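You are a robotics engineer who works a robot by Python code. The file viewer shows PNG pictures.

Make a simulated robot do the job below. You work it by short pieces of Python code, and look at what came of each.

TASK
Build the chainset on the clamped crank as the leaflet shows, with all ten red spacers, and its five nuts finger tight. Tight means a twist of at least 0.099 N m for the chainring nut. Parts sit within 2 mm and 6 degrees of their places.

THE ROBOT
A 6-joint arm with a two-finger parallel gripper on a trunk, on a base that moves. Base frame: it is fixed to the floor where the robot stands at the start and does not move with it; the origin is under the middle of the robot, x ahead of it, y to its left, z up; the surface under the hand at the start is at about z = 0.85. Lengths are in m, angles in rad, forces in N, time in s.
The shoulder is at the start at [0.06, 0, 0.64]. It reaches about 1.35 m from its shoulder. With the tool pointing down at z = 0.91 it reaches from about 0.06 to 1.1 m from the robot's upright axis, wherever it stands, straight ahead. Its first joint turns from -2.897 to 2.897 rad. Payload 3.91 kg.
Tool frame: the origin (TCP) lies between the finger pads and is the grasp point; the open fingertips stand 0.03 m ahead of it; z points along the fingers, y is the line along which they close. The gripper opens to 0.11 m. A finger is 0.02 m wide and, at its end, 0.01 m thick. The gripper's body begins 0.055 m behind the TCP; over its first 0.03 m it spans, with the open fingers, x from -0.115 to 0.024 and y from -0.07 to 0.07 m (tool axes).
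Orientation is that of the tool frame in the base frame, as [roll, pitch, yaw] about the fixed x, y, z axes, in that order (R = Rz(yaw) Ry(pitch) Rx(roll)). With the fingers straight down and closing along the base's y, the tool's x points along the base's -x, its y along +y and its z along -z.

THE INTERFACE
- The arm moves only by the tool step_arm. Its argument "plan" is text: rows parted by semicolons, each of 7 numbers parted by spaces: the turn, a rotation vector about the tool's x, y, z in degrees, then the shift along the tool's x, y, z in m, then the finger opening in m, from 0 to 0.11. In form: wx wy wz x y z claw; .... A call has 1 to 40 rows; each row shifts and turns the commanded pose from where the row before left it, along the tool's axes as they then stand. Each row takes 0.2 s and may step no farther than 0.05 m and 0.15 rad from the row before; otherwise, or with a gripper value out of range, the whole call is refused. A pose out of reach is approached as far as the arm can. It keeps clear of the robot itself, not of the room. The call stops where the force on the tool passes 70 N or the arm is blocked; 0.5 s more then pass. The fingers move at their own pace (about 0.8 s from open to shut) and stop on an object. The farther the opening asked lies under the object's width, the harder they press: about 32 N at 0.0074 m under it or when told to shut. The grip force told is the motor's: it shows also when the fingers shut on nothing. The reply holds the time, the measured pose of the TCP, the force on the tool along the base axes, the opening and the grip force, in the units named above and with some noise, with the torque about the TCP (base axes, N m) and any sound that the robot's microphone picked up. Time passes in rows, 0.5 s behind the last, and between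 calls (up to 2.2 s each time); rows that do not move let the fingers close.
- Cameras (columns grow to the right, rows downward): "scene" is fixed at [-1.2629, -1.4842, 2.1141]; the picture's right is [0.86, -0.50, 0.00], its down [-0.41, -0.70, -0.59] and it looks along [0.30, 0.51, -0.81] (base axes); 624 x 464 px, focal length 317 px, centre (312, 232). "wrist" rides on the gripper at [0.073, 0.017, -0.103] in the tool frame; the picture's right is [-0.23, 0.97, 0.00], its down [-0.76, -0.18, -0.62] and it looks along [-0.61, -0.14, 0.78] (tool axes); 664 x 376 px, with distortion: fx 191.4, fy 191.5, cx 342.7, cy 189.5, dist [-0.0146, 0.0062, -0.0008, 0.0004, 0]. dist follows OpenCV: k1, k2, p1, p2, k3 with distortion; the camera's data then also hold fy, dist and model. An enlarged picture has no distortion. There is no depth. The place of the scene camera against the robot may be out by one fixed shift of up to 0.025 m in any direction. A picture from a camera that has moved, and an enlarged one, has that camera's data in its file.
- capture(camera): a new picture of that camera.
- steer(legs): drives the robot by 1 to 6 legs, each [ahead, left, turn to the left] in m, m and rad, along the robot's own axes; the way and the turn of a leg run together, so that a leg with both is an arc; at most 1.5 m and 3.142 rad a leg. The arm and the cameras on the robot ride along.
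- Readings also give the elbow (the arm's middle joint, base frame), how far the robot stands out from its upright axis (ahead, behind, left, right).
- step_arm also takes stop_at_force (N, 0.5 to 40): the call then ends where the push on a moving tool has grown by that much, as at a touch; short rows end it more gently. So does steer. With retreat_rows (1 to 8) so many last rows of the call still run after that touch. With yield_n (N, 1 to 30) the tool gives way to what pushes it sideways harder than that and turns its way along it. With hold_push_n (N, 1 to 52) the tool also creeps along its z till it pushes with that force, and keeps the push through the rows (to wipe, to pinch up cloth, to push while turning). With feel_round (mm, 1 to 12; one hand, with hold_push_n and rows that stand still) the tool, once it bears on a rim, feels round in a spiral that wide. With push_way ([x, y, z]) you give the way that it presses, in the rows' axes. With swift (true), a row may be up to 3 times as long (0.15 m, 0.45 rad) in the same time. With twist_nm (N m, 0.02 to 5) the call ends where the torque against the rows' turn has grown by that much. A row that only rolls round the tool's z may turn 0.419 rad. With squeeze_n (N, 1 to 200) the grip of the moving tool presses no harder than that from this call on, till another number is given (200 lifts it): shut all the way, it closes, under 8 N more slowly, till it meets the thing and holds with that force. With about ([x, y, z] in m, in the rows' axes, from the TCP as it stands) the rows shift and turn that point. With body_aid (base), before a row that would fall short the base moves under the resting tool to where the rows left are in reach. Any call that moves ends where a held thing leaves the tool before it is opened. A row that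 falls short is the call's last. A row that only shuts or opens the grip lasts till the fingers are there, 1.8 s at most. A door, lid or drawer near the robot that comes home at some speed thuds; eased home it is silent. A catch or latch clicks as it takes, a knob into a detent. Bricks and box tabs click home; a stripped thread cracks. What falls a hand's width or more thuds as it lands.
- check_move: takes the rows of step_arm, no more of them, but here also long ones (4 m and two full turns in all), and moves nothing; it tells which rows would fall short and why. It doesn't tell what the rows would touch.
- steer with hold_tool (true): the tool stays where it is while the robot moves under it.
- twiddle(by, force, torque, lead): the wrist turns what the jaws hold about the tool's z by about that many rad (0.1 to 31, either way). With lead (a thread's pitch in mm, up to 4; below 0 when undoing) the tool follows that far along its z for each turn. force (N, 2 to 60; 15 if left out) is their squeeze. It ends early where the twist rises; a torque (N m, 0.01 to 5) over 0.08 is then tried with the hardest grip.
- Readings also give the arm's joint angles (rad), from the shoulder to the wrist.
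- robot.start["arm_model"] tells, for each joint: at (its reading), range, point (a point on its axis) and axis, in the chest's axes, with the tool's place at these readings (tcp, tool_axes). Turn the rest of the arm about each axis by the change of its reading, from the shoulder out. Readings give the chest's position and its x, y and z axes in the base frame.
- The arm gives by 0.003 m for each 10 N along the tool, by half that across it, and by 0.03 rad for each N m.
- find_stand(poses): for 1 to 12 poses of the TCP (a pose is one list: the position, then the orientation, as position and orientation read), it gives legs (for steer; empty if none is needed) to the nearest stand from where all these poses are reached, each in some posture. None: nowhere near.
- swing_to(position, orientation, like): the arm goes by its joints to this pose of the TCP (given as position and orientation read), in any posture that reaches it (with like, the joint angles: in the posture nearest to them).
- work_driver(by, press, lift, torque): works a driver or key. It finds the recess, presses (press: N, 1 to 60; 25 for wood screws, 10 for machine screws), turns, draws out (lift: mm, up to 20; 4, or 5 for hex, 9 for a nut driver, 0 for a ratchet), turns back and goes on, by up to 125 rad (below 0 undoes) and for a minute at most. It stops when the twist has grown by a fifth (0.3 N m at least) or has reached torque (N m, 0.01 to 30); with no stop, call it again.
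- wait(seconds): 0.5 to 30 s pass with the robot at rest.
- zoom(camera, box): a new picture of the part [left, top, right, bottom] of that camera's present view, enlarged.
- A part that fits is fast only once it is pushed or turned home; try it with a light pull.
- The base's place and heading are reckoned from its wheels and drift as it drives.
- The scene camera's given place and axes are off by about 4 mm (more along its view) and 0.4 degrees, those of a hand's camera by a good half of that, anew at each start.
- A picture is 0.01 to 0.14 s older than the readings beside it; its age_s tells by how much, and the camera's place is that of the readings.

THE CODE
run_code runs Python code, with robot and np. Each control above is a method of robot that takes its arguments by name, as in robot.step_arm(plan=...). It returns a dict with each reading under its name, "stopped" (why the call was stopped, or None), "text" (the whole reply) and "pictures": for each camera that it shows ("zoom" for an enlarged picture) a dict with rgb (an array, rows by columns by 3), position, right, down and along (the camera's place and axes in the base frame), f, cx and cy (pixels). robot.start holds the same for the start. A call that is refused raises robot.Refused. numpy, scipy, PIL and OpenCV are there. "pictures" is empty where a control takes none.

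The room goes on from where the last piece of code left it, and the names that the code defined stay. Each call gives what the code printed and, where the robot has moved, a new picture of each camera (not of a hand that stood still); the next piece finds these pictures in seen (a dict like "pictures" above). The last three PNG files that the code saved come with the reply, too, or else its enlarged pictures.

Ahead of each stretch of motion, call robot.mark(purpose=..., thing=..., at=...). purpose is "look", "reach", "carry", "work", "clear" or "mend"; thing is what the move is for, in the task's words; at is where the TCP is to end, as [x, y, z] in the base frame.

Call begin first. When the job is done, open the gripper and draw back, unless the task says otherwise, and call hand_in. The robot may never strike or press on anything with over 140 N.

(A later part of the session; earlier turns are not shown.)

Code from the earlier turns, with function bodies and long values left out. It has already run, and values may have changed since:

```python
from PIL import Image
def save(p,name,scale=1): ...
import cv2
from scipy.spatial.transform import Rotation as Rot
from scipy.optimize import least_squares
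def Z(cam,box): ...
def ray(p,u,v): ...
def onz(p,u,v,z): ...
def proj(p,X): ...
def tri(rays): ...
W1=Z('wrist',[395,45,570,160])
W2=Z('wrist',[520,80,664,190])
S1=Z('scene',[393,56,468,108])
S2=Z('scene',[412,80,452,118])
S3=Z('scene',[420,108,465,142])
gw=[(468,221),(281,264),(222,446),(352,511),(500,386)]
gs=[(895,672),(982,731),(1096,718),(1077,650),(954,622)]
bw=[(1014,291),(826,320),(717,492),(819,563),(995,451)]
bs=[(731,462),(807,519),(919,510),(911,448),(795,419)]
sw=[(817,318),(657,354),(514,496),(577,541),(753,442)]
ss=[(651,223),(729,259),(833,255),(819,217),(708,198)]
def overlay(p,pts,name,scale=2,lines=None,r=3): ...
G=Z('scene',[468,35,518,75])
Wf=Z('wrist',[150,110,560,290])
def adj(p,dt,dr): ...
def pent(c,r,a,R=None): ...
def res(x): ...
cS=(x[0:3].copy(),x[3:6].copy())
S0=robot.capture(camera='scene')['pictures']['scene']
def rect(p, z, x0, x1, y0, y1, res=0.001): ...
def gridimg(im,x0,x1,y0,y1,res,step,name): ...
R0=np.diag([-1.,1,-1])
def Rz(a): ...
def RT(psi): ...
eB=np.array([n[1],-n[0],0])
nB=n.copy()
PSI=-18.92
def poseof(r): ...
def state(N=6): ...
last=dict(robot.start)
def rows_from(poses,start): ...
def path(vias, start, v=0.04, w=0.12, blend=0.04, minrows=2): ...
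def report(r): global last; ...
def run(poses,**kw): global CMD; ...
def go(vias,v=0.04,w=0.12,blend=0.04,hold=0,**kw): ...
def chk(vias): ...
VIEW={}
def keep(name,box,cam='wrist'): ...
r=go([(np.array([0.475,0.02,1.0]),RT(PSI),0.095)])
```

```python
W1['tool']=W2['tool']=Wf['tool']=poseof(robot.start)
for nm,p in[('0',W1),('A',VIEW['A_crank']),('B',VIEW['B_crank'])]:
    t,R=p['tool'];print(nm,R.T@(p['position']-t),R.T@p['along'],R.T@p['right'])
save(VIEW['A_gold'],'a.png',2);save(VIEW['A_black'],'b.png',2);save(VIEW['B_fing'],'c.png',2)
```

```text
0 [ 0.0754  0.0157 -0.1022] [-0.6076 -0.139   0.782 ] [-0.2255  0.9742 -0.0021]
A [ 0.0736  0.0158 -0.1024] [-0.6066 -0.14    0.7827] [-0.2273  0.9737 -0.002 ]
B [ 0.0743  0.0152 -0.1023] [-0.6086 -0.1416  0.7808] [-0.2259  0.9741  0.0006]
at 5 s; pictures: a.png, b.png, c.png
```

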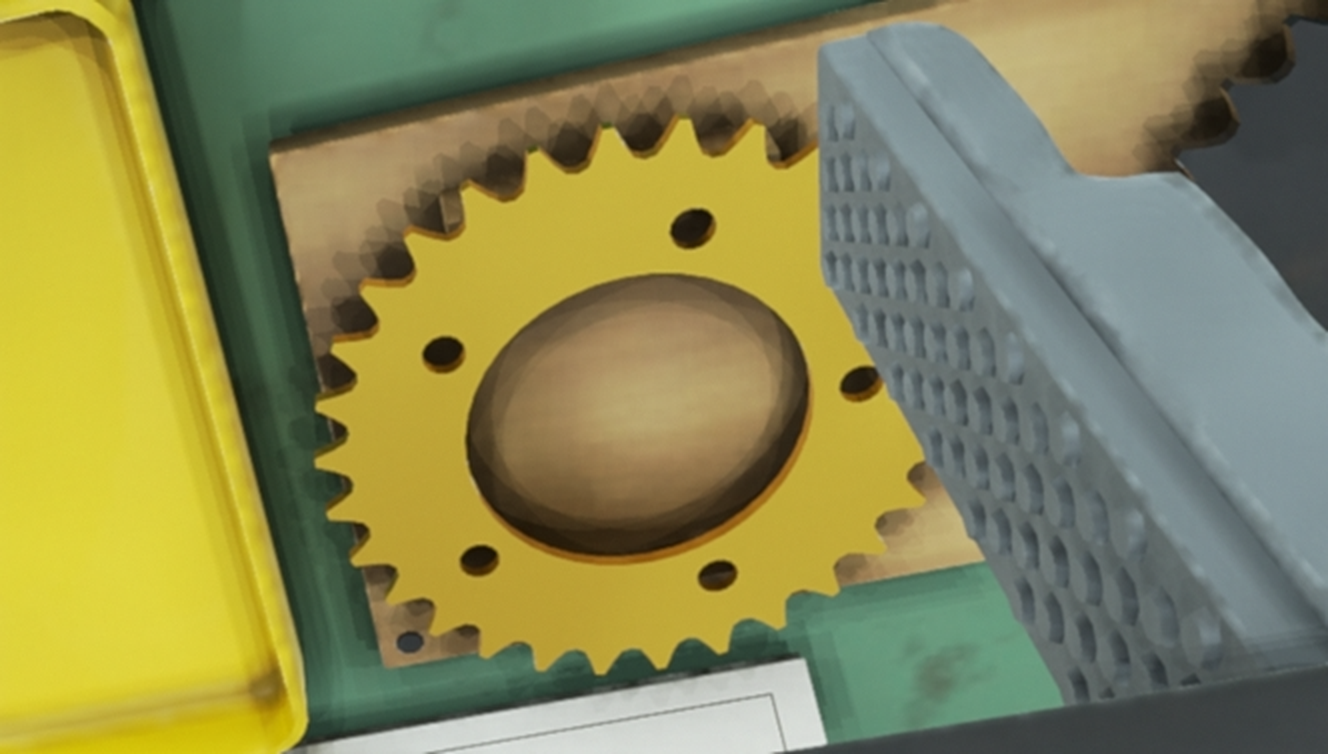

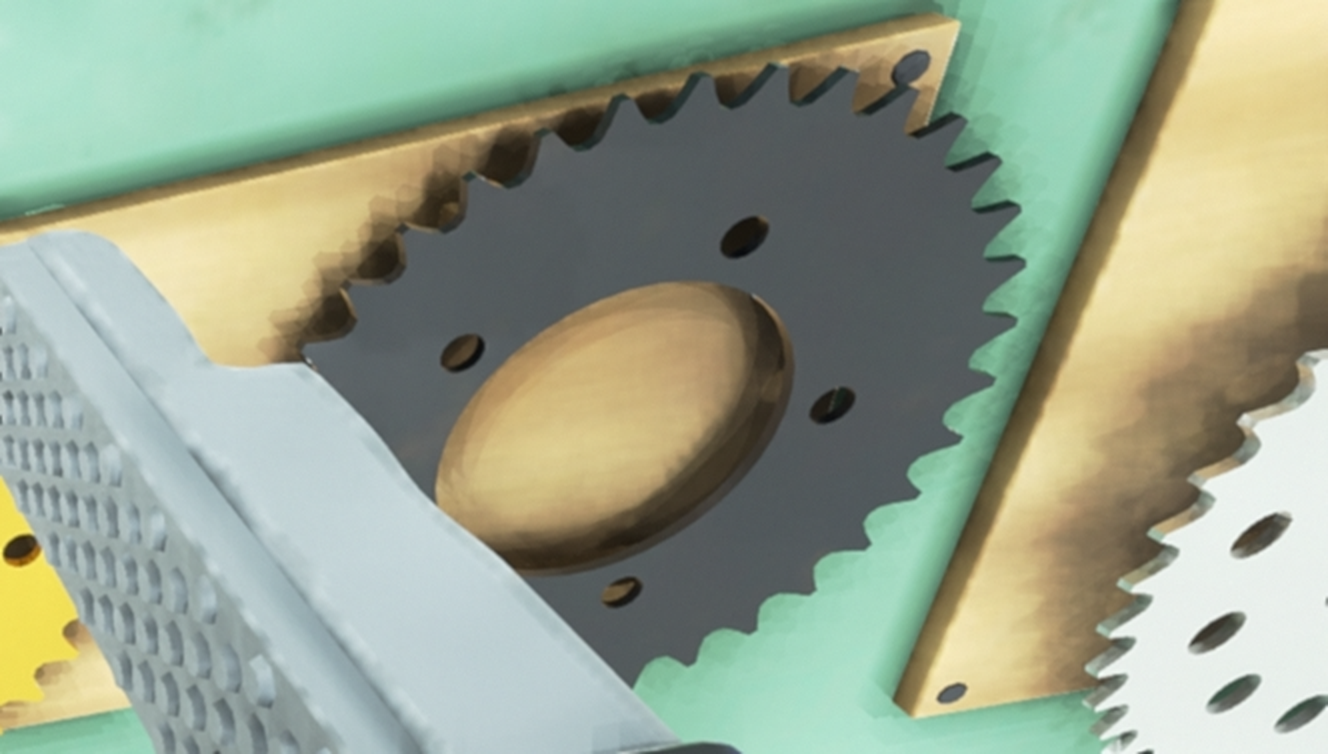

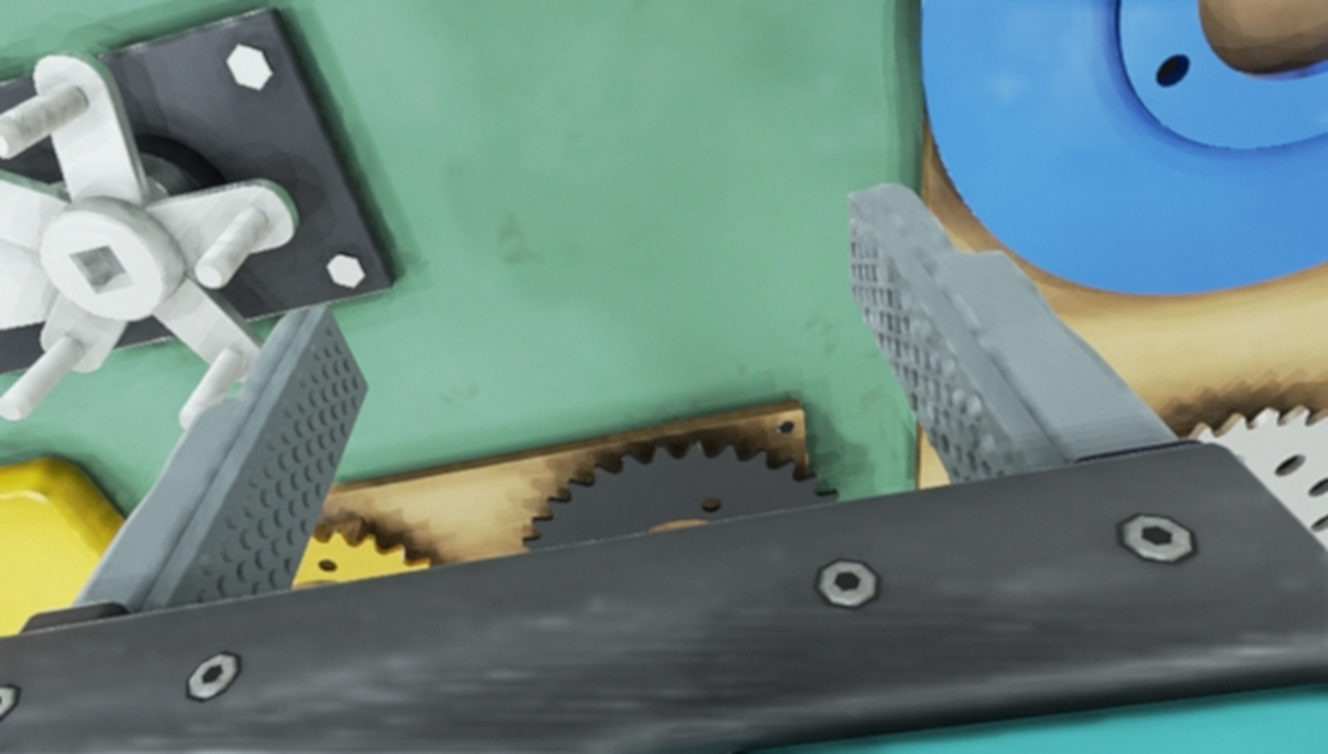

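```python
for k,p in dict(W1=W1,W2=W2,Wf=Wf).items(): p['cam']='wrist';VIEW[k]=p
for k,p in dict(S1=S1,S2=S2,S3=S3,G=G).items(): p['cam']='scene';VIEW[k]=p
def camR(p):
    M=np.stack([p['right'],p['down'],p['along']],1);U,_,Vt=np.linalg.svd(M);return U@Vt
def fix(p,cal,dv=None):
    # corrected camera; wrist corrections are in camera axes
    if p['cam']=='scene': return adj(p,cal[6:9],cal[9:12])
    q=dict(p);C=camR(p);pos=p['position']+C@cal[0:3];C2=C@Rot.from_rotvec(cal[3:6]).as_matrix()
    if dv is not None: pos=pos+dv[:3];C2=Rot.from_rotvec(dv[3:]).as_matrix()@C2
    q['position']=pos;q['right'],q['down'],q['along']=C2.T;return q
OBS=[]
def ob(view,**kw):
    for k,v in kw.items(): OBS.append((view,k,np.array(v)/2.))
def obl(view,pre,L):
    for i,v in enumerate(L):
        if v is not None: OBS.append((view,pre+str(i),np.array(v)/2.))
obl('W1','gold',gw);obl('S1','gold',gs);obl('W1','black',bw);obl('S1','black',bs);obl('W2','silv',sw);obl('S1','silv',ss)
obl('A_gold','gold',[(693,228),(443,354),(479,560),(717,575),(860,384)])
obl('A_black','black',[(744,236),(462,353),None,(621,592),(832,405)])
obl('A_silver','silv',[(977,287),(759,385),(649,537),(770,540),(968,397)])
ob('B_fing',black0=(711,504),gold0=(327,566),scrA=(786,427),pb1=(250,66),pb0=(346,270))
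obl('B_blue','blue',[(809,39),(519,197),(458,446),(644,472),(866,253)])
obl('S1','blue',[(140,276),(209,328),(318,319),(315,261),(206,236)])
obl('A_crank','stud',[(1064,182),None,(380,104),(432,601),(798,638)])
obl('B_crank','stud',[(797,441),(407,201),(181,398),(437,686)])
obl('S2','stud',[(447,143),(351,216),(474,305),(646,285),(627,184)])
obl('A_crank','sq',[(694,216),(594,246),(599,357),(694,337)]);obl('B_crank','sq',[(618,386),(543,405),(592,476),(664,459)])
ob('A_crank',pb0=(891,462));ob('B_crank',pb0=(1047,432),pb1=(871,63));ob('A_plate',pb2=(123,277),pb3=(257,599),cb0=(322,248),cb1=(419,542))
ob('B_board',cb0=(630,341),cb1=(819,521));ob('S2',pb1=(266,359),pb2=(592,819),pb3=(820,789),cb0=(575,602),cb1=(756,581),scrA=(618,48))
obl('A_board','nut',[(1013,557),(909,585),(808,611),(615,603),(544,327)]);obl('B_board','nut',[(557,579),(461,598),(369,621),(184,602)])
obl('S3','nut',[(702,224),(769,315),(838,407),(888,615),(538,539)])
ob('A_silver',scrA=(321,146),scrB=(353,613));ob('A_black',scrA=(910,69),scrB=(952,693));ob('A_gold',scrC=(410,642));ob('W1',scrC=(123,525),scrB=(927,738));ob('W2',scrB=(254,532));ob('S1',scrB=(936,355))
ob('A_board',scrD=(658,723));ob('B_board',scrD=(293,686),scrE=(157,97));ob('S3',scrD=(1092,705),scrE=(141,300))
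PENT=['gold','black','silv','blue','stud']
def BA(sp=0.0003,sr=0.0005,verbose=True,extra=None):
    names=sorted({o[1] for o in OBS});free=[a for a in names if a[:-1] not in PENT]
    pk=lambda v:tuple(VIEW[v]['position'].round(5))+tuple(VIEW[v]['right'].round(4))
    poses=sorted({pk(o[0]) for o in OBS if VIEW[o[0]]['cam']=='wrist'})
    cal0=np.r_[np.zeros(6),cS[0],cS[1]]
    def init(nm):
        rs=[ray(fix(VIEW[v],cal0),*uv) for v,k,uv in OBS if k==nm]
        return tri(rs)[0] if len(rs)>1 else None
    x0=[cal0,[0.043]]
    for pn in PENT:
        P=np.array([init(pn+str(i)) for i in range(5)]);c=P.mean(0);x0.append(np.r_[c,np.arctan2(*(P[0]-c)[1::-1]),0,0])
    for nm in free:x0.append(init(nm))
    x0.append(np.zeros(6*len(poses)));x0=np.concatenate(x0)
    def unpack(x):
        D={};i=13;PP={}
        for pn in PENT:
            q=x[i:i+6];i+=6;PP[pn]=q
            P=pent(q[:3],x[12],q[3],Rot.from_rotvec([q[4],q[5],0]).as_matrix())
            for k in range(5):D[pn+str(k)]=P[k]
        for nm in free:D[nm]=x[i:i+3];i+=3
        return D,PP,x[i:].reshape(-1,6)
    def f(x):
        D,PP,dv=unpack(x);cal=x[:12]
        cams={v:fix(VIEW[v],cal,dv[poses.index(pk(v))] if VIEW[v]['cam']=='wrist' else None) for v in {o[0] for o in OBS}}
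        out=[(proj(cams[v],D[k])-uv)/0.5 for v,k,uv in OBS]
        out+=[cal[:3]/.002,cal[3:6]/.004,cal[6:9]/.012,cal[9:]/.006,(dv[:,:3]/sp).ravel(),(dv[:,3:]/sr).ravel()]
        for pn in('gold','black','blue','stud'):out.append(PP[pn][4:]/0.002)
        if extra: out+=extra(cal,D)
        return np.concatenate(out)
    s=least_squares(f,x0,x_scale=1e-3,loss='soft_l1',f_scale=2);D,PP,dv=unpack(s.x)
    cov=np.linalg.inv(s.jac.T@s.jac);sd=np.sqrt(np.diag(cov))
    if verbose:
        print('cost',s.cost,'n',len(s.fun),'cal',s.x[:12]*1000,'\nsd',sd[:13]*1000,'R',s.x[12]);print(dv*1000)
        for (v,k,uv),e in zip(OBS,s.fun[:2*len(OBS)].reshape(-1,2)):
            if np.abs(e).max()>2.5:print('  big',v,k,e)
        for k,q in PP.items():print(k,q[:3],np.degrees(q[3:]))
    return s.x[:12],s.x[12],D,PP,{p:d for p,d in zip(poses,dv)}
CAL,RB,D,PP,DV=BA()
for k,v in D.items():
    if k[:-1] not in PENT:print(k,v,'bench',round(v@eB,4),round(v@nB,4))
```

```text
cost 46.52675292975535 n 284 cal [ -0.1816   1.4605   0.7444  -0.8079   2.2079  -1.7     -5.9012  -2.2996 -12.9975   0.1312   1.6963   4.7488] 
sd [1.4796 1.7756 1.8491 1.6544 1.411  1.3449 4.4509 4.2481 4.5464 1.3401 1.804  1.5388 0.0706] R 0.043008912247331874
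[[-0.2379 -0.0077 -0.02   -0.3585 -0.0309  0.8187]
 [ 0.1738 -0.0744 -0.1267  0.1239  0.1721 -0.316 ]
 [ 0.0581  0.0838  0.1561  0.2659 -0.0803 -0.3049]]
  big A_crank stud4 [-0.5992 -2.7854]
  big B_crank sq2 [-1.2378 -2.8147]
gold [ 0.6002 -0.1969  0.8756] [143.3948   0.0231   0.0095]
black [ 0.6525 -0.043   0.8762] [139.9077   0.0048  -0.0086]
silv [0.7662 0.1305 0.8754] [141.0364  -7.0945   5.3176]
blue [0.5266 0.2033 0.8804] [141.2938  -0.0249  -0.0295]
stud [ 0.4233 -0.1113  0.9252] [71.4744  0.1221  0.0402]
cb0 [ 0.358  -0.2235  0.8928] bench 0.4112 -0.0953
cb1 [ 0.4076 -0.2402  0.8926] bench 0.4635 -0.095
nut0 [ 0.3783 -0.3527  0.8751] bench 0.4722 -0.211
nut1 [ 0.3667 -0.3868  0.8748] bench 0.4723 -0.2469
nut2 [ 0.3554 -0.4209  0.8748] bench 0.4727 -0.2829
nut3 [ 0.3203 -0.4769  0.8665] bench 0.4576 -0.3473
nut4 [ 0.2711 -0.4158  0.8664] bench 0.3913 -0.3055
pb0 [ 0.4699 -0.076   0.8613] bench 0.4692 0.0805
pb1 [ 0.4073 -0.0548  0.8615] bench 0.403 0.0802
pb2 [ 0.3353 -0.2694  0.861 ] bench 0.4045 -0.1462
pb3 [ 0.398  -0.2903  0.8612] bench 0.4706 -0.1455
scrA [0.6133 0.0236 0.8589] bench 0.5725 0.2212
scrB [0.7887 0.0268 0.8595] bench 0.7374 0.2811
scrC [ 0.6384 -0.2654  0.8586] bench 0.69 -0.044
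scrD [ 0.3486 -0.517   0.8574] bench 0.4974 -0.376
scrE [ 0.2647 -0.2922  0.8579] bench 0.3451 -0.1906
sq0 [ 0.4195 -0.103   0.9024] bench 0.4302 0.0386
sq1 [ 0.4154 -0.1153  0.9026] bench 0.4303 0.0257
sq2 [ 0.4268 -0.1191  0.9027] bench 0.4424 0.0258
sq3 [ 0.4314 -0.1073  0.9025] bench 0.4428 0.0384
at 5 s; pictures: none, as the robot has not moved
```

```python
def cam(v):
    p=VIEW[v] if isinstance(v,str) else v
    if p['cam']=='scene':return fix(p,CAL)
    k=tuple(p['position'].round(5))+tuple(p['right'].round(4))
    return fix(p,CAL,DV.get(k))
def circ(c,r,R=None,N=120):
    a=np.linspace(0,2*np.pi,N);P=np.stack([r*np.cos(a),r*np.sin(a),0*a],1)
    return (P if R is None else P@R.T)+c
def onplane(p,u,v,c,nv):
    o,d=ray(p,u,v);return o+d*((c-o)@nv)/(d@nv)
def zline(p,u,v,xy):
    o,d=ray(p,u,v);t=(np.array(xy[:2])-o[:2])@d[:2]/(d[:2]@d[:2]);X=o+t*d;return X[2],np.linalg.norm(X[:2]-xy[:2])
cb=cam('B_crank');C=PP['stud'][:3]
print('base',zline(cb,553/2,117/2,D['stud1']),zline(cb,343/2,296/2,D['stud2']),zline(cb,880/2,335/2,D['stud0']))
ls=[]
for k in range(5): ls+=[circ(D['stud%d'%k],.003),circ(D['stud%d'%k]-[0,0,.001],.004),circ(D['stud%d'%k]*[1,1,0]+[0,0,.8925],.004)]
ls+=[circ(C*[1,1,0]+[0,0,.9025],.018),circ(C*[1,1,0]+[0,0,.8925],.054)]
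overlay(cb,[],'a.png',lines=ls)
c=PP['blue'][:3];p=cam('B_blue')
overlay(p,[],'b.png',lines=[circ(c,.032),circ(c-[0,0,.008],.032),circ(c,.052),circ(c-[0,0,.004],.052),circ(c-[0,0,.004],.103)]+[circ(D['blue%d'%k],.0043) for k in range(5)])
c=PP['silv'][:3];Rs=Rot.from_rotvec([*PP['silv'][4:],0]).as_matrix();p=cam('A_silver')
overlay(p,[],'c.png',lines=[circ(c,.032,Rs),circ(c-Rs[:,2]*.004,.032,Rs),circ(c,.096,Rs),circ(c,.089,Rs)]+[circ(D['silv%d'%k],.0043,Rs) for k in range(5)])
```

```text
base (np.float64(0.8899092395596337), np.float64(0.0001610545780017799)) (np.float64(0.8901578664728582), np.float64(0.0001562858886865664)) (np.float64(0.889989023280312), np.float64(0.0005421329846010728))
at 5 s; pictures: a.png, b.png, c.png
```

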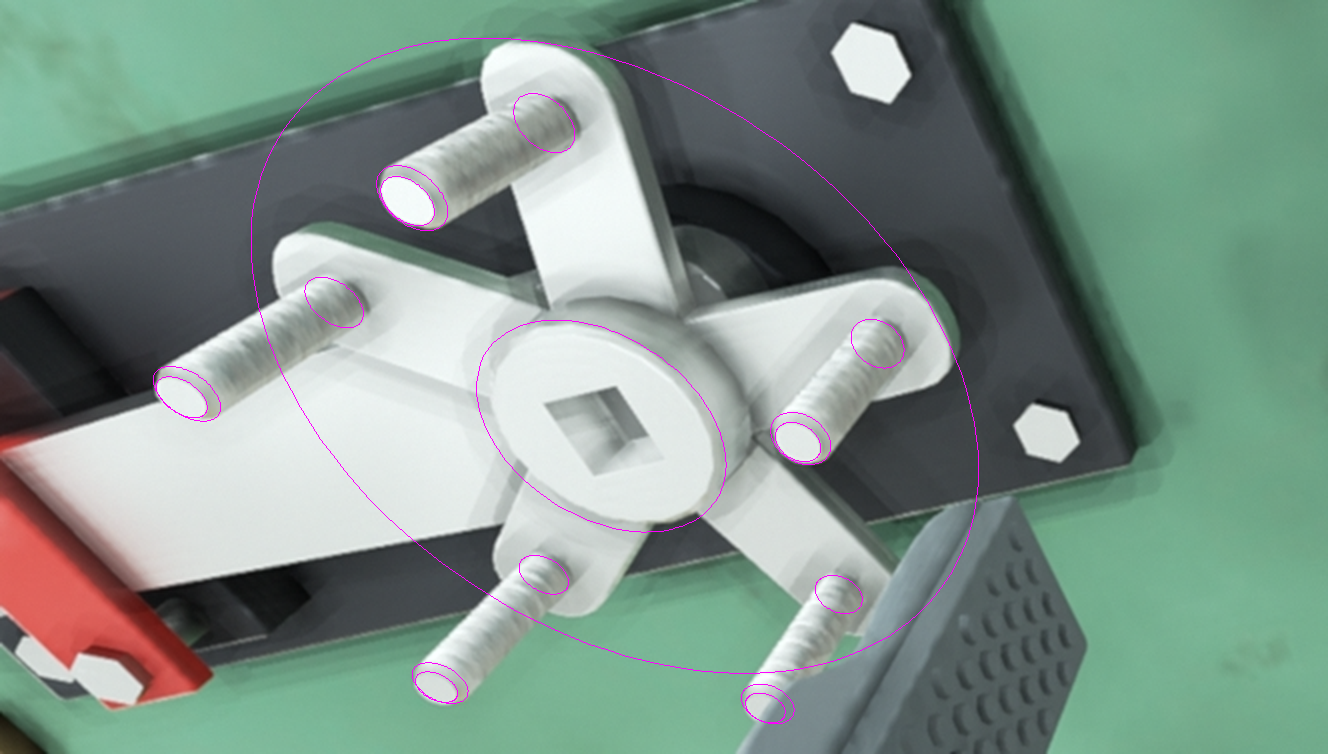

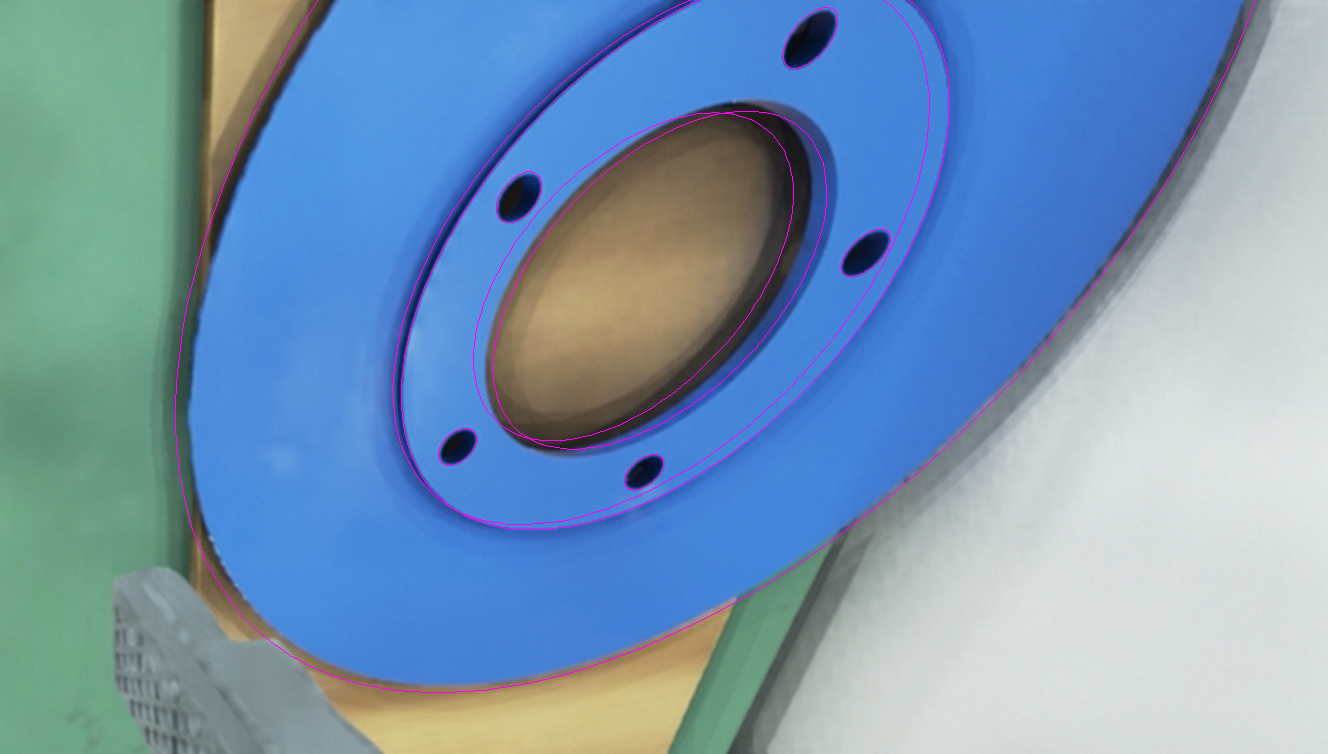

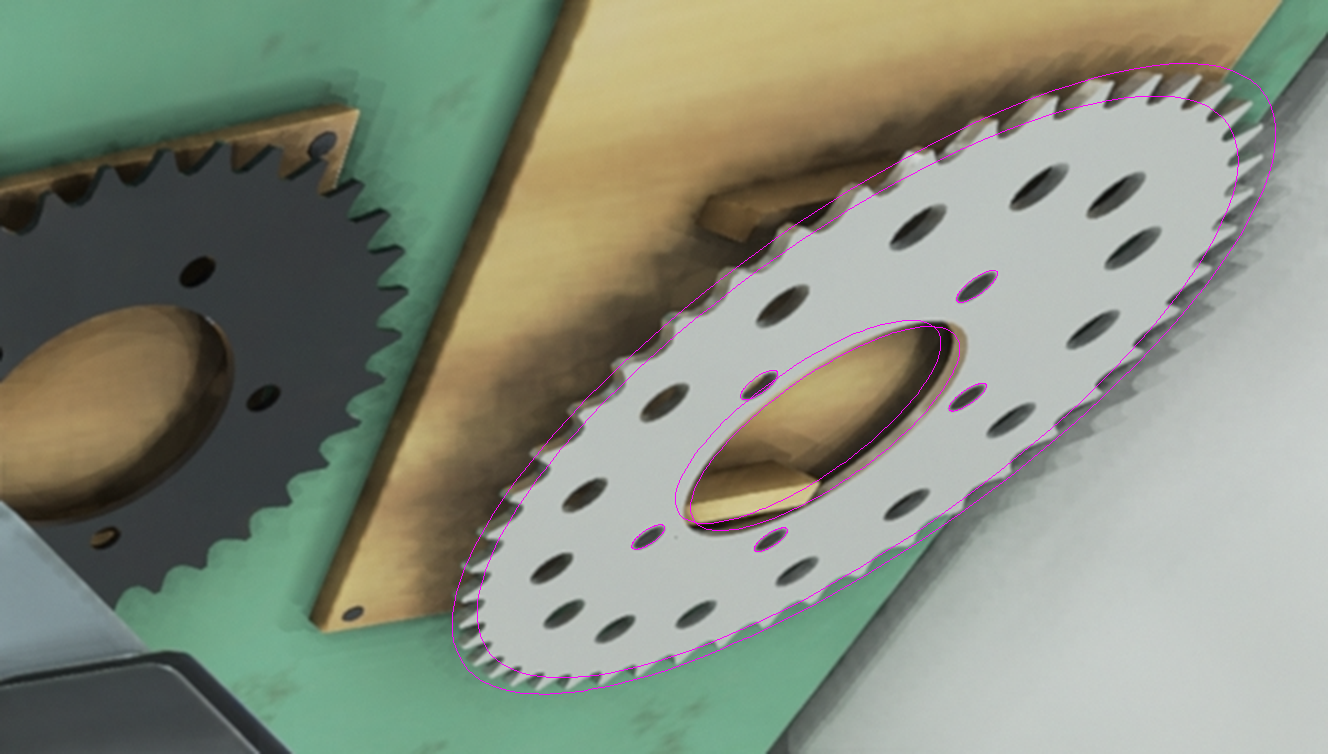

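```python
from scipy.ndimage import map_coordinates,gaussian_filter,gaussian_filter1d
def edges(p,c,r,win,R=None,angs=None,sign=0,chan=None,thr=3):
    img=gaussian_filter(np.asarray(p['rgb']).astype(float),(0.7,0.7,0))
    if chan is not None: img=(img@np.array(chan,float))[...,None]
    R=np.eye(3) if R is None else R
    angs=np.arange(0,360,6) if angs is None else angs
    out=[];rs=np.linspace(r-win,r+win,61)
    for a in np.radians(angs):
        P=c+np.outer(rs,R@np.array([np.cos(a),np.sin(a),0]));uv=proj(p,P)
        if uv.min()<1 or uv[:,0].max()>img.shape[1]-1 or uv[:,1].max()>img.shape[0]-1:continue
        pr=np.stack([map_coordinates(img[...,k],[uv[:,1]-.5,uv[:,0]-.5],order=1) for k in range(img.shape[2])],1)
        st=np.linalg.norm(uv[-1]-uv[0])/60
        g=gaussian_filter1d(pr,max(1,0.5/st),axis=0,order=1)/st
        g=np.linalg.norm(g,axis=1) if sign==0 else sign*g.mean(1)
        i=int(np.argmax(g))
        if i in(0,60) or g[i]<thr:continue
        dd=0.5*(g[i-1]-g[i+1])/(g[i-1]-2*g[i]+g[i+1])
        out.append(uv[i]+(uv[i+1]-uv[i])*dd)
    return np.array(out)
def fitc(p,uv,c,R=None,r=None):
    R=np.eye(3) if R is None else R
    Q=np.array([(onplane(p,u,v,c,R[:,2])-c)@R for u,v in uv])[:,:2]
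    f=lambda x:np.linalg.norm(Q-x[:2],axis=1)-(x[2] if r is None else r)
    s=least_squares(f,[0,0,np.linalg.norm(Q,axis=1).mean()],loss='cauchy',f_scale=0.00012,x_scale=1e-3)
    return c+R[:,:2]@s.x[:2],(s.x[2] if r is None else r),np.median(np.abs(s.fun)),len(Q)
def fitrz(p,uv,c,r0,R=None,r=None):
    R=np.eye(3) if R is None else R
    def f(x):
        cc=c+R[:,2]*x[1];return np.array([np.linalg.norm(onplane(p,u,v,cc,R[:,2])-cc) for u,v in uv])-(x[0] if r is None else r)
    s=least_squares(f,[r0,0],loss='cauchy',f_scale=0.00015,x_scale=1e-3);return s.x,np.median(np.abs(s.fun))
p=cam('B_blue');c=PP['blue'][:3]
print('bore',fitc(p,edges(p,c,.0335,.0015,angs=np.arange(160,330,4)),c))
uv=edges(p,c-[0,0,.0065],.0335,.002,angs=np.arange(-20,100,4),chan=[-1,0,1],sign=1);print('bore bottom',fitrz(p,uv,c,.0335,r=.0335))
uv=edges(p,c-[0,0,.004],.100,.003,chan=[-1,0,1],sign=-1,angs=np.arange(0,360,3));print('rim',fitrz(p,uv,c,.1))
for k in range(5):print(fitc(p,edges(p,D['blue%d'%k],.0042,.001,angs=np.arange(0,360,15)),D['blue%d'%k]))
for v,nm in[('A_gold','gold'),('A_black','black'),('W1','gold'),('W1','black')]:
    p=cam(v);c=PP[nm][:3];print(nm,fitc(p,edges(p,c,.0335,.0012),c),c)
ims=[]
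for v,nm in[('W1','gold'),('W1','black'),('B_blue','blue')]:
    c=PP[nm][:3];ims.append(rect(cam(v),c[2],c[0]-.1,c[0]+.1,c[1]-.1,c[1]+.1,0.0004)[:500,:500])
p=cam('A_silver');c=PP['silv'][:3];g=np.arange(.1,-.1,-.0004)[:500];X,Y=np.meshgrid(g,g,indexing='ij');uv=proj(p,np.stack([X,Y,0*X],-1)@Rs.T+c).astype('float32')
ims.append(cv2.remap(np.asarray(p['rgb']).astype('uint8'),uv[...,0]-.5,uv[...,1]-.5,cv2.INTER_CUBIC))
Image.fromarray(np.vstack([np.hstack(ims[:2]),np.hstack(ims[2:])])).save('a.png')
```

```text
bore (array([0.5266, 0.2033, 0.8804]), np.float64(0.03369605146580084), np.float64(2.9415874768456973e-05), 43)
bore bottom (array([ 0.0335, -0.0055]), np.float64(4.735289861693831e-05))
rim (array([ 0.1   , -0.0029]), np.float64(0.00013445831754048398))
(array([0.4932, 0.2301, 0.8804]), np.float64(0.004047988484083902), np.float64(2.704027484888268e-05), 22)
(array([0.4908, 0.1798, 0.8804]), np.float64(0.004025463573899945), np.float64(1.9048678436421e-05), 24)
(array([0.538 , 0.162 , 0.8805]), np.float64(0.003985666167636185), np.float64(2.2467851130714058e-05), 24)
(array([0.5696, 0.2014, 0.8805]), np.float64(0.003977048595109822), np.float64(1.7775242331370504e-05), 24)
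(array([0.5419, 0.2435, 0.8804]), np.float64(0.004029944218142205), np.float64(3.886276127095835e-05), 24)
gold (array([ 0.6004, -0.1969,  0.8756]), np.float64(0.033857176106945525), np.float64(4.780874133492735e-05), 60) [ 0.6002 -0.1969  0.8756]
black (array([ 0.6527, -0.0429,  0.8762]), np.float64(0.03391234203404014), np.float64(6.28155054612986e-05), 60) [ 0.6525 -0.043   0.8762]
gold (array([ 0.6002, -0.1973,  0.8756]), np.float64(0.033294202010692796), np.float64(0.00013145417531329126), 60) [ 0.6002 -0.1969  0.8756]
black (array([ 0.6526, -0.0429,  0.8762]), np.float64(0.03381910437795544), np.float64(7.988271013975243e-05), 60) [ 0.6525 -0.043   0.8762]
at 5 s; pictures: a.png
```

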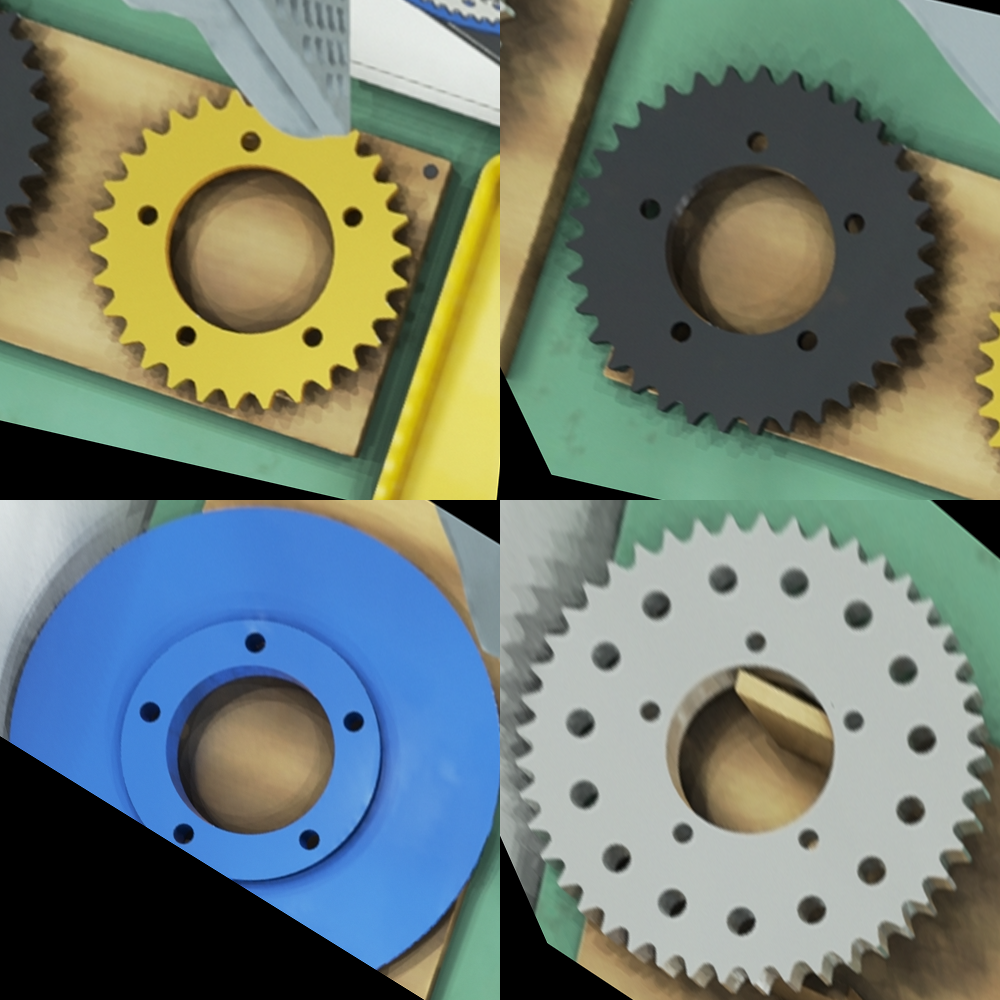

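```python
MS=[]
def addM(p,tool):
    t,R=tool;MS.append((R.T@(p['position']-t),R.T@camR(p)))
for v in('W1','A_crank','B_crank'):addM(VIEW[v],VIEW[v]['tool'])
Mt=np.mean([m[0] for m in MS],0);MR=Rot.from_matrix([m[1] for m in MS]).mean().as_matrix();print(Mt,MR)
def toolof(p):
    R=camR(p)@MR.T;return p['position']-R@Mt,R
def intool(p):
    # corrected camera expressed in the tool frame
    t,R=toolof(p);q=fix(p,CAL);q['position']=R.T@(q['position']-t)
    for k in('right','down','along'):q[k]=R.T@q[k]
    return q
a=keep('B_fR',[392,118,442,178]);b=keep('B_fL',[255,150,305,205])
save(a,'a.png',2);save(b,'b.png',2)
cb=cam('B_crank')
# stud diameter from its silhouettes
for k in(1,2):
    P=D['stud%d'%k];o=cb['position'];v=(P-o)[:2];v/=np.linalg.norm(v);s=np.array([-v[1],v[0],0])
    img=np.asarray(cb['rgb']).astype(float).mean(2);ss_=np.linspace(-.006,.006,121)
    pr=np.mean([map_coordinates(img,(proj(cb,P-[0,0,h]+np.outer(ss_,s))-.5)[:,::-1].T,order=1) for h in np.arange(.003,.011,.001)],0)
    g=np.gradient(pr);print(ss_[np.argmax(g)],ss_[np.argmin(g)], fitc(cb,edges(cb,P,.003,.0005,angs=np.arange(0,360,15)),P))
```

```text
[ 0.0744  0.0155 -0.1023] [[-0.2263 -0.7613 -0.6076]
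 [ 0.9741 -0.1776 -0.1402]
 [-0.0012 -0.6235  0.7818]]
-0.004 0.004 (array([ 0.3887, -0.0858,  0.9253]), np.float64(0.0030410013221737462), np.float64(1.568992352646943e-05), 24)
-0.004 -0.0024 (array([ 0.3882, -0.1364,  0.9252]), np.float64(0.003014146558946498), np.float64(3.2867867111458816e-05), 24)
at 5 s; pictures: a.png, b.png
```

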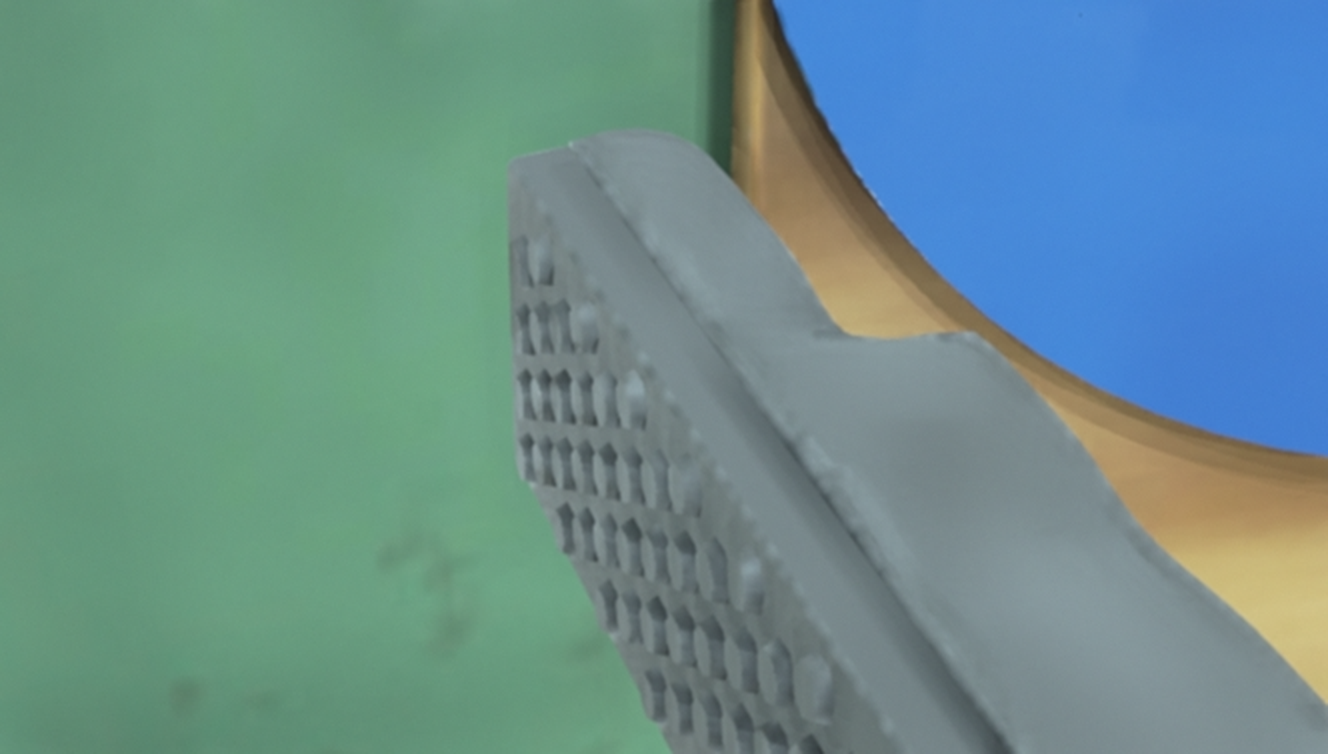

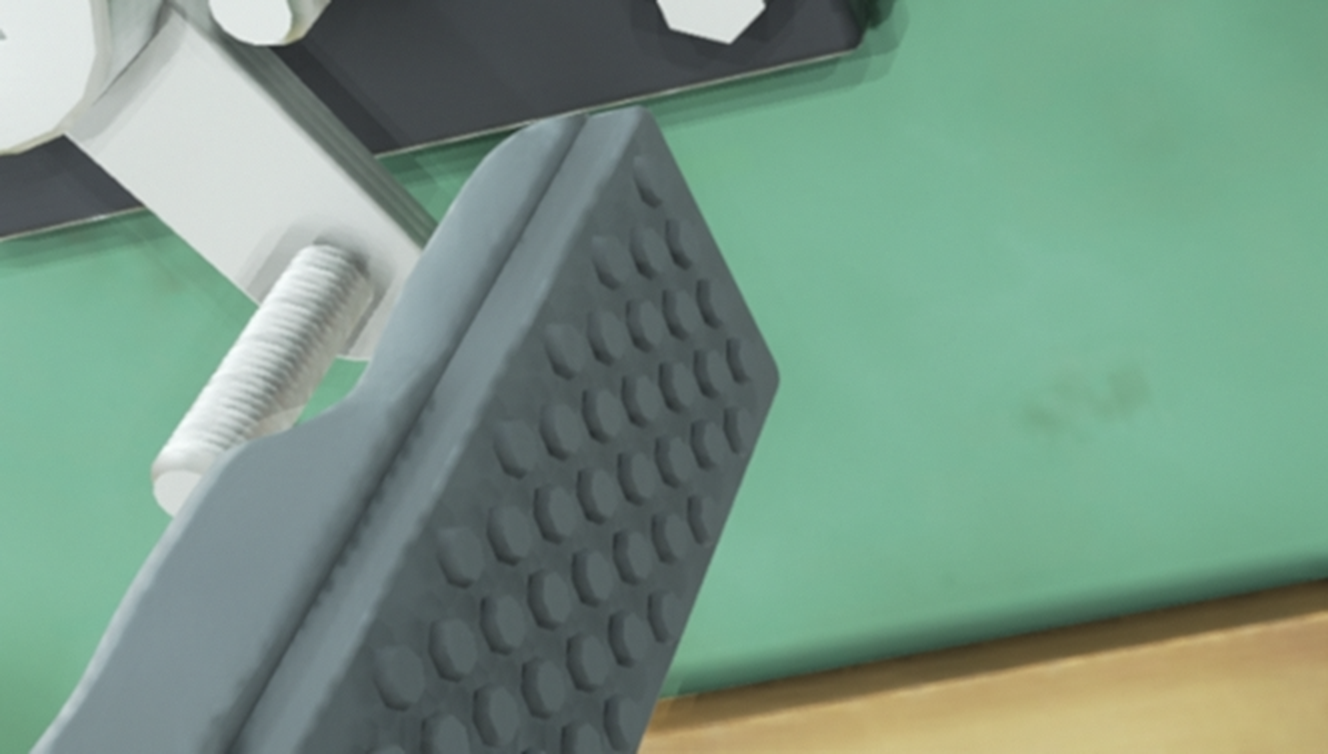

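```python
for dl in(0,0.0005,0.001):
  print(dl)
  for v,s,pts in[('B_fR',1,[(508,159),(519,478)]),('B_fL',-1,[(646,104),(782,379)])]:
    q=intool(VIEW[v]);print([onplane(q,u/2,w/2,np.array([0,s*(0.0475+dl),0]),np.array([0,1.,0])) for u,w in pts],[onplane(q,u/2,w/2,np.array([0,0,.03]),np.array([0,0,1.])) for u,w in pts])
print(intool(VIEW['B_fR'])['position'])
# step in the finger's back
q=intool(VIEW['B_fR']);print([onplane(q,u/2,w/2,np.array([0.0095,0,0]),np.array([1.,0,0])) for u,w in[(508,159),(570,146),(690,145),(840,335),(970,333),(1135,520)]])
```

```text
0
[array([0.0104, 0.0475, 0.0335]), array([-0.0107,  0.0475,  0.033 ])] [array([0.012 , 0.0467, 0.03  ]), array([-0.0089,  0.0468,  0.03  ])]
[array([ 0.0146, -0.0475,  0.0245]), array([-0.0043, -0.0475,  0.0244])] [array([ 0.012 , -0.0502,  0.03  ]), array([-0.0077, -0.0503,  0.03  ])]
0.0005
[array([0.0094, 0.048 , 0.0356]), array([-0.012 ,  0.048 ,  0.0351])] [array([0.012 , 0.0467, 0.03  ]), array([-0.0089,  0.0468,  0.03  ])]
[array([ 0.0141, -0.048 ,  0.0255]), array([-0.0049, -0.048 ,  0.0254])] [array([ 0.012 , -0.0502,  0.03  ]), array([-0.0077, -0.0503,  0.03  ])]
0.001
[array([0.0085, 0.0485, 0.0377]), array([-0.0133,  0.0485,  0.0371])] [array([0.012 , 0.0467, 0.03  ]), array([-0.0089,  0.0468,  0.03  ])]
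[array([ 0.0136, -0.0485,  0.0265]), array([-0.0055, -0.0485,  0.0264])] [array([ 0.012 , -0.0502,  0.03  ]), array([-0.0077, -0.0503,  0.03  ])]
[ 0.0729  0.015  -0.1026]
[array([0.0095, 0.048 , 0.0355]), array([0.0095, 0.0515, 0.0355]), array([0.0095, 0.0574, 0.0322]), array([0.0095, 0.0571, 0.0075]), array([0.0095, 0.0624, 0.0053]), array([ 0.0095,  0.0621, -0.0128])]
at 5 s; pictures: none, as the robot has not moved
```

```python
az,tl=np.radians(13.08),np.radians(38.57)
Mt=np.array([.075*np.cos(az),.075*np.sin(az),-.1027])
r_=np.array([-np.sin(az),np.cos(az),0]);a_=np.array([-np.sin(tl)*np.cos(az),-np.sin(tl)*np.sin(az),np.cos(tl)]);MR=np.stack([r_,np.cross(a_,r_),a_],1)
FOB=[('B_fR',1,.095,(508,159),(519,478),1.),('B_fL',-1,.095,(646,104),(782,379),1.),('A_gold',1,.10,(818,48),(823,284),1.),
     ('Wf',1,.11,(862,148),(862,229),1.),('Wf',-1,.11,(389,249),(422,310),1.)]
def fing_extra(cal,D_):
    out=[];Y=[]
    for v,s,g,a,b,sg in FOB:
        p=VIEW[v];t,R=toolof(p);q=fix(p,cal)
        X=[(onplane(q,u/2,w/2,t+R[:,2]*.03,R[:,2])-t)@R for u,w in(a,b)]
        out.append([(X[0][0]+X[1][0])/2/.0005]);Y.append(s*(X[0][1]+X[1][1])/2-g/2)
    Y=np.array(Y);out.append((Y-Y.mean())/.0003);out.append([(Y.mean()-.0005)/.0005]);fing_extra.Y=Y
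    return [np.array(o) for o in out]
CAL,RB,D,PP,DV=BA(sp=0.00015,sr=0.0003,extra=fing_extra);print(fing_extra(CAL,D),fing_extra.Y)
def now():
    p=robot.capture(camera='wrist')['pictures']['wrist'];return toolof(p)
def rpy(R):return Rot.from_matrix(R@R0.T).as_euler('xyz',degrees=True).round(2)
for v in('W1','A_crank','B_crank'):t,R=toolof(VIEW[v]);print(t,rpy(R),'read-cam',(VIEW[v]['tool'][0]-t)*1000)
```

```text
cost 54.08453252395155 n 295 cal [  0.2556   0.8441   3.4095  -1.1525   2.727   -2.0527  -3.092   -2.1915 -16.7487   0.1414   1.3305   5.2109] 
sd [0.2459 0.3533 1.1554 1.5372 1.095  0.7716 2.7312 2.2433 3.8245 1.099  1.7331 0.9974 0.0489] R 0.04297029704620128
[[-0.1422  0.0571 -0.0176 -0.1216  0.1119  0.5983]
 [ 0.0592 -0.0616 -0.0434  0.0581  0.0494 -0.2434]
 [ 0.0729  0.0045  0.064   0.112  -0.1438 -0.218 ]]
  big A_crank stud4 [-0.5609 -2.9436]
  big B_crank sq2 [-1.23   -2.7713]
gold [ 0.6014 -0.1969  0.8735] [143.4193   0.0239   0.0053]
black [ 0.6535 -0.0432  0.8742] [139.933    0.0041  -0.0138]
silv [0.7669 0.13   0.8736] [141.0642  -7.1102   5.2932]
blue [0.5276 0.203  0.8783] [141.3391  -0.0249  -0.0328]
stud [ 0.4246 -0.1115  0.923 ] [71.5033  0.119   0.0321]
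[array([0.1153]), array([1.1469]), array([-0.0146]), array([-1.1841]), array([0.0848]), array([-1.2011, -0.9999,  0.2931,  0.6539,  1.2539]), array([0.142])] [0.0002 0.0003 0.0007 0.0008 0.0009]
[ 0.5346 -0.3714  1.171 ] [0.09 0.04 0.01] read-cam [2.3195 1.0039 0.4802]
[ 0.4524 -0.2092  1.0713] [  0.39   0.16 -19.  ] read-cam [0.9895 0.7822 0.4111]
[0.4715 0.0213 1.0021] [ -0.08  -0.2  -18.92] read-cam [1.604  1.4081 0.3155]
at 5 s; pictures: none, as the robot has not moved
```

```python
t,R=now();u,v=proj(cam(dict(S0,cam='scene')),t+R[:,2]*.02)
p=keep('Bs_hand',[u-17,v-12,u+17,v+12],'scene');p['tool']=(t,R)
def fl(t,R,g):
    return [[t+R@np.array([a,s*(g/2+b),.03]) for a,b in[(-.01,0),(.01,0),(.01,.01),(-.01,.01),(-.01,0)]] for s in(1,-1)]
overlay(cam(p),[],'a.png',lines=fl(t,R,.095))
overlay(cam('As_hand'),[],'b.png',lines=fl(*toolof(VIEW['A_crank']),.1005))
```

```text
at 5 s; pictures: a.png, b.png
```

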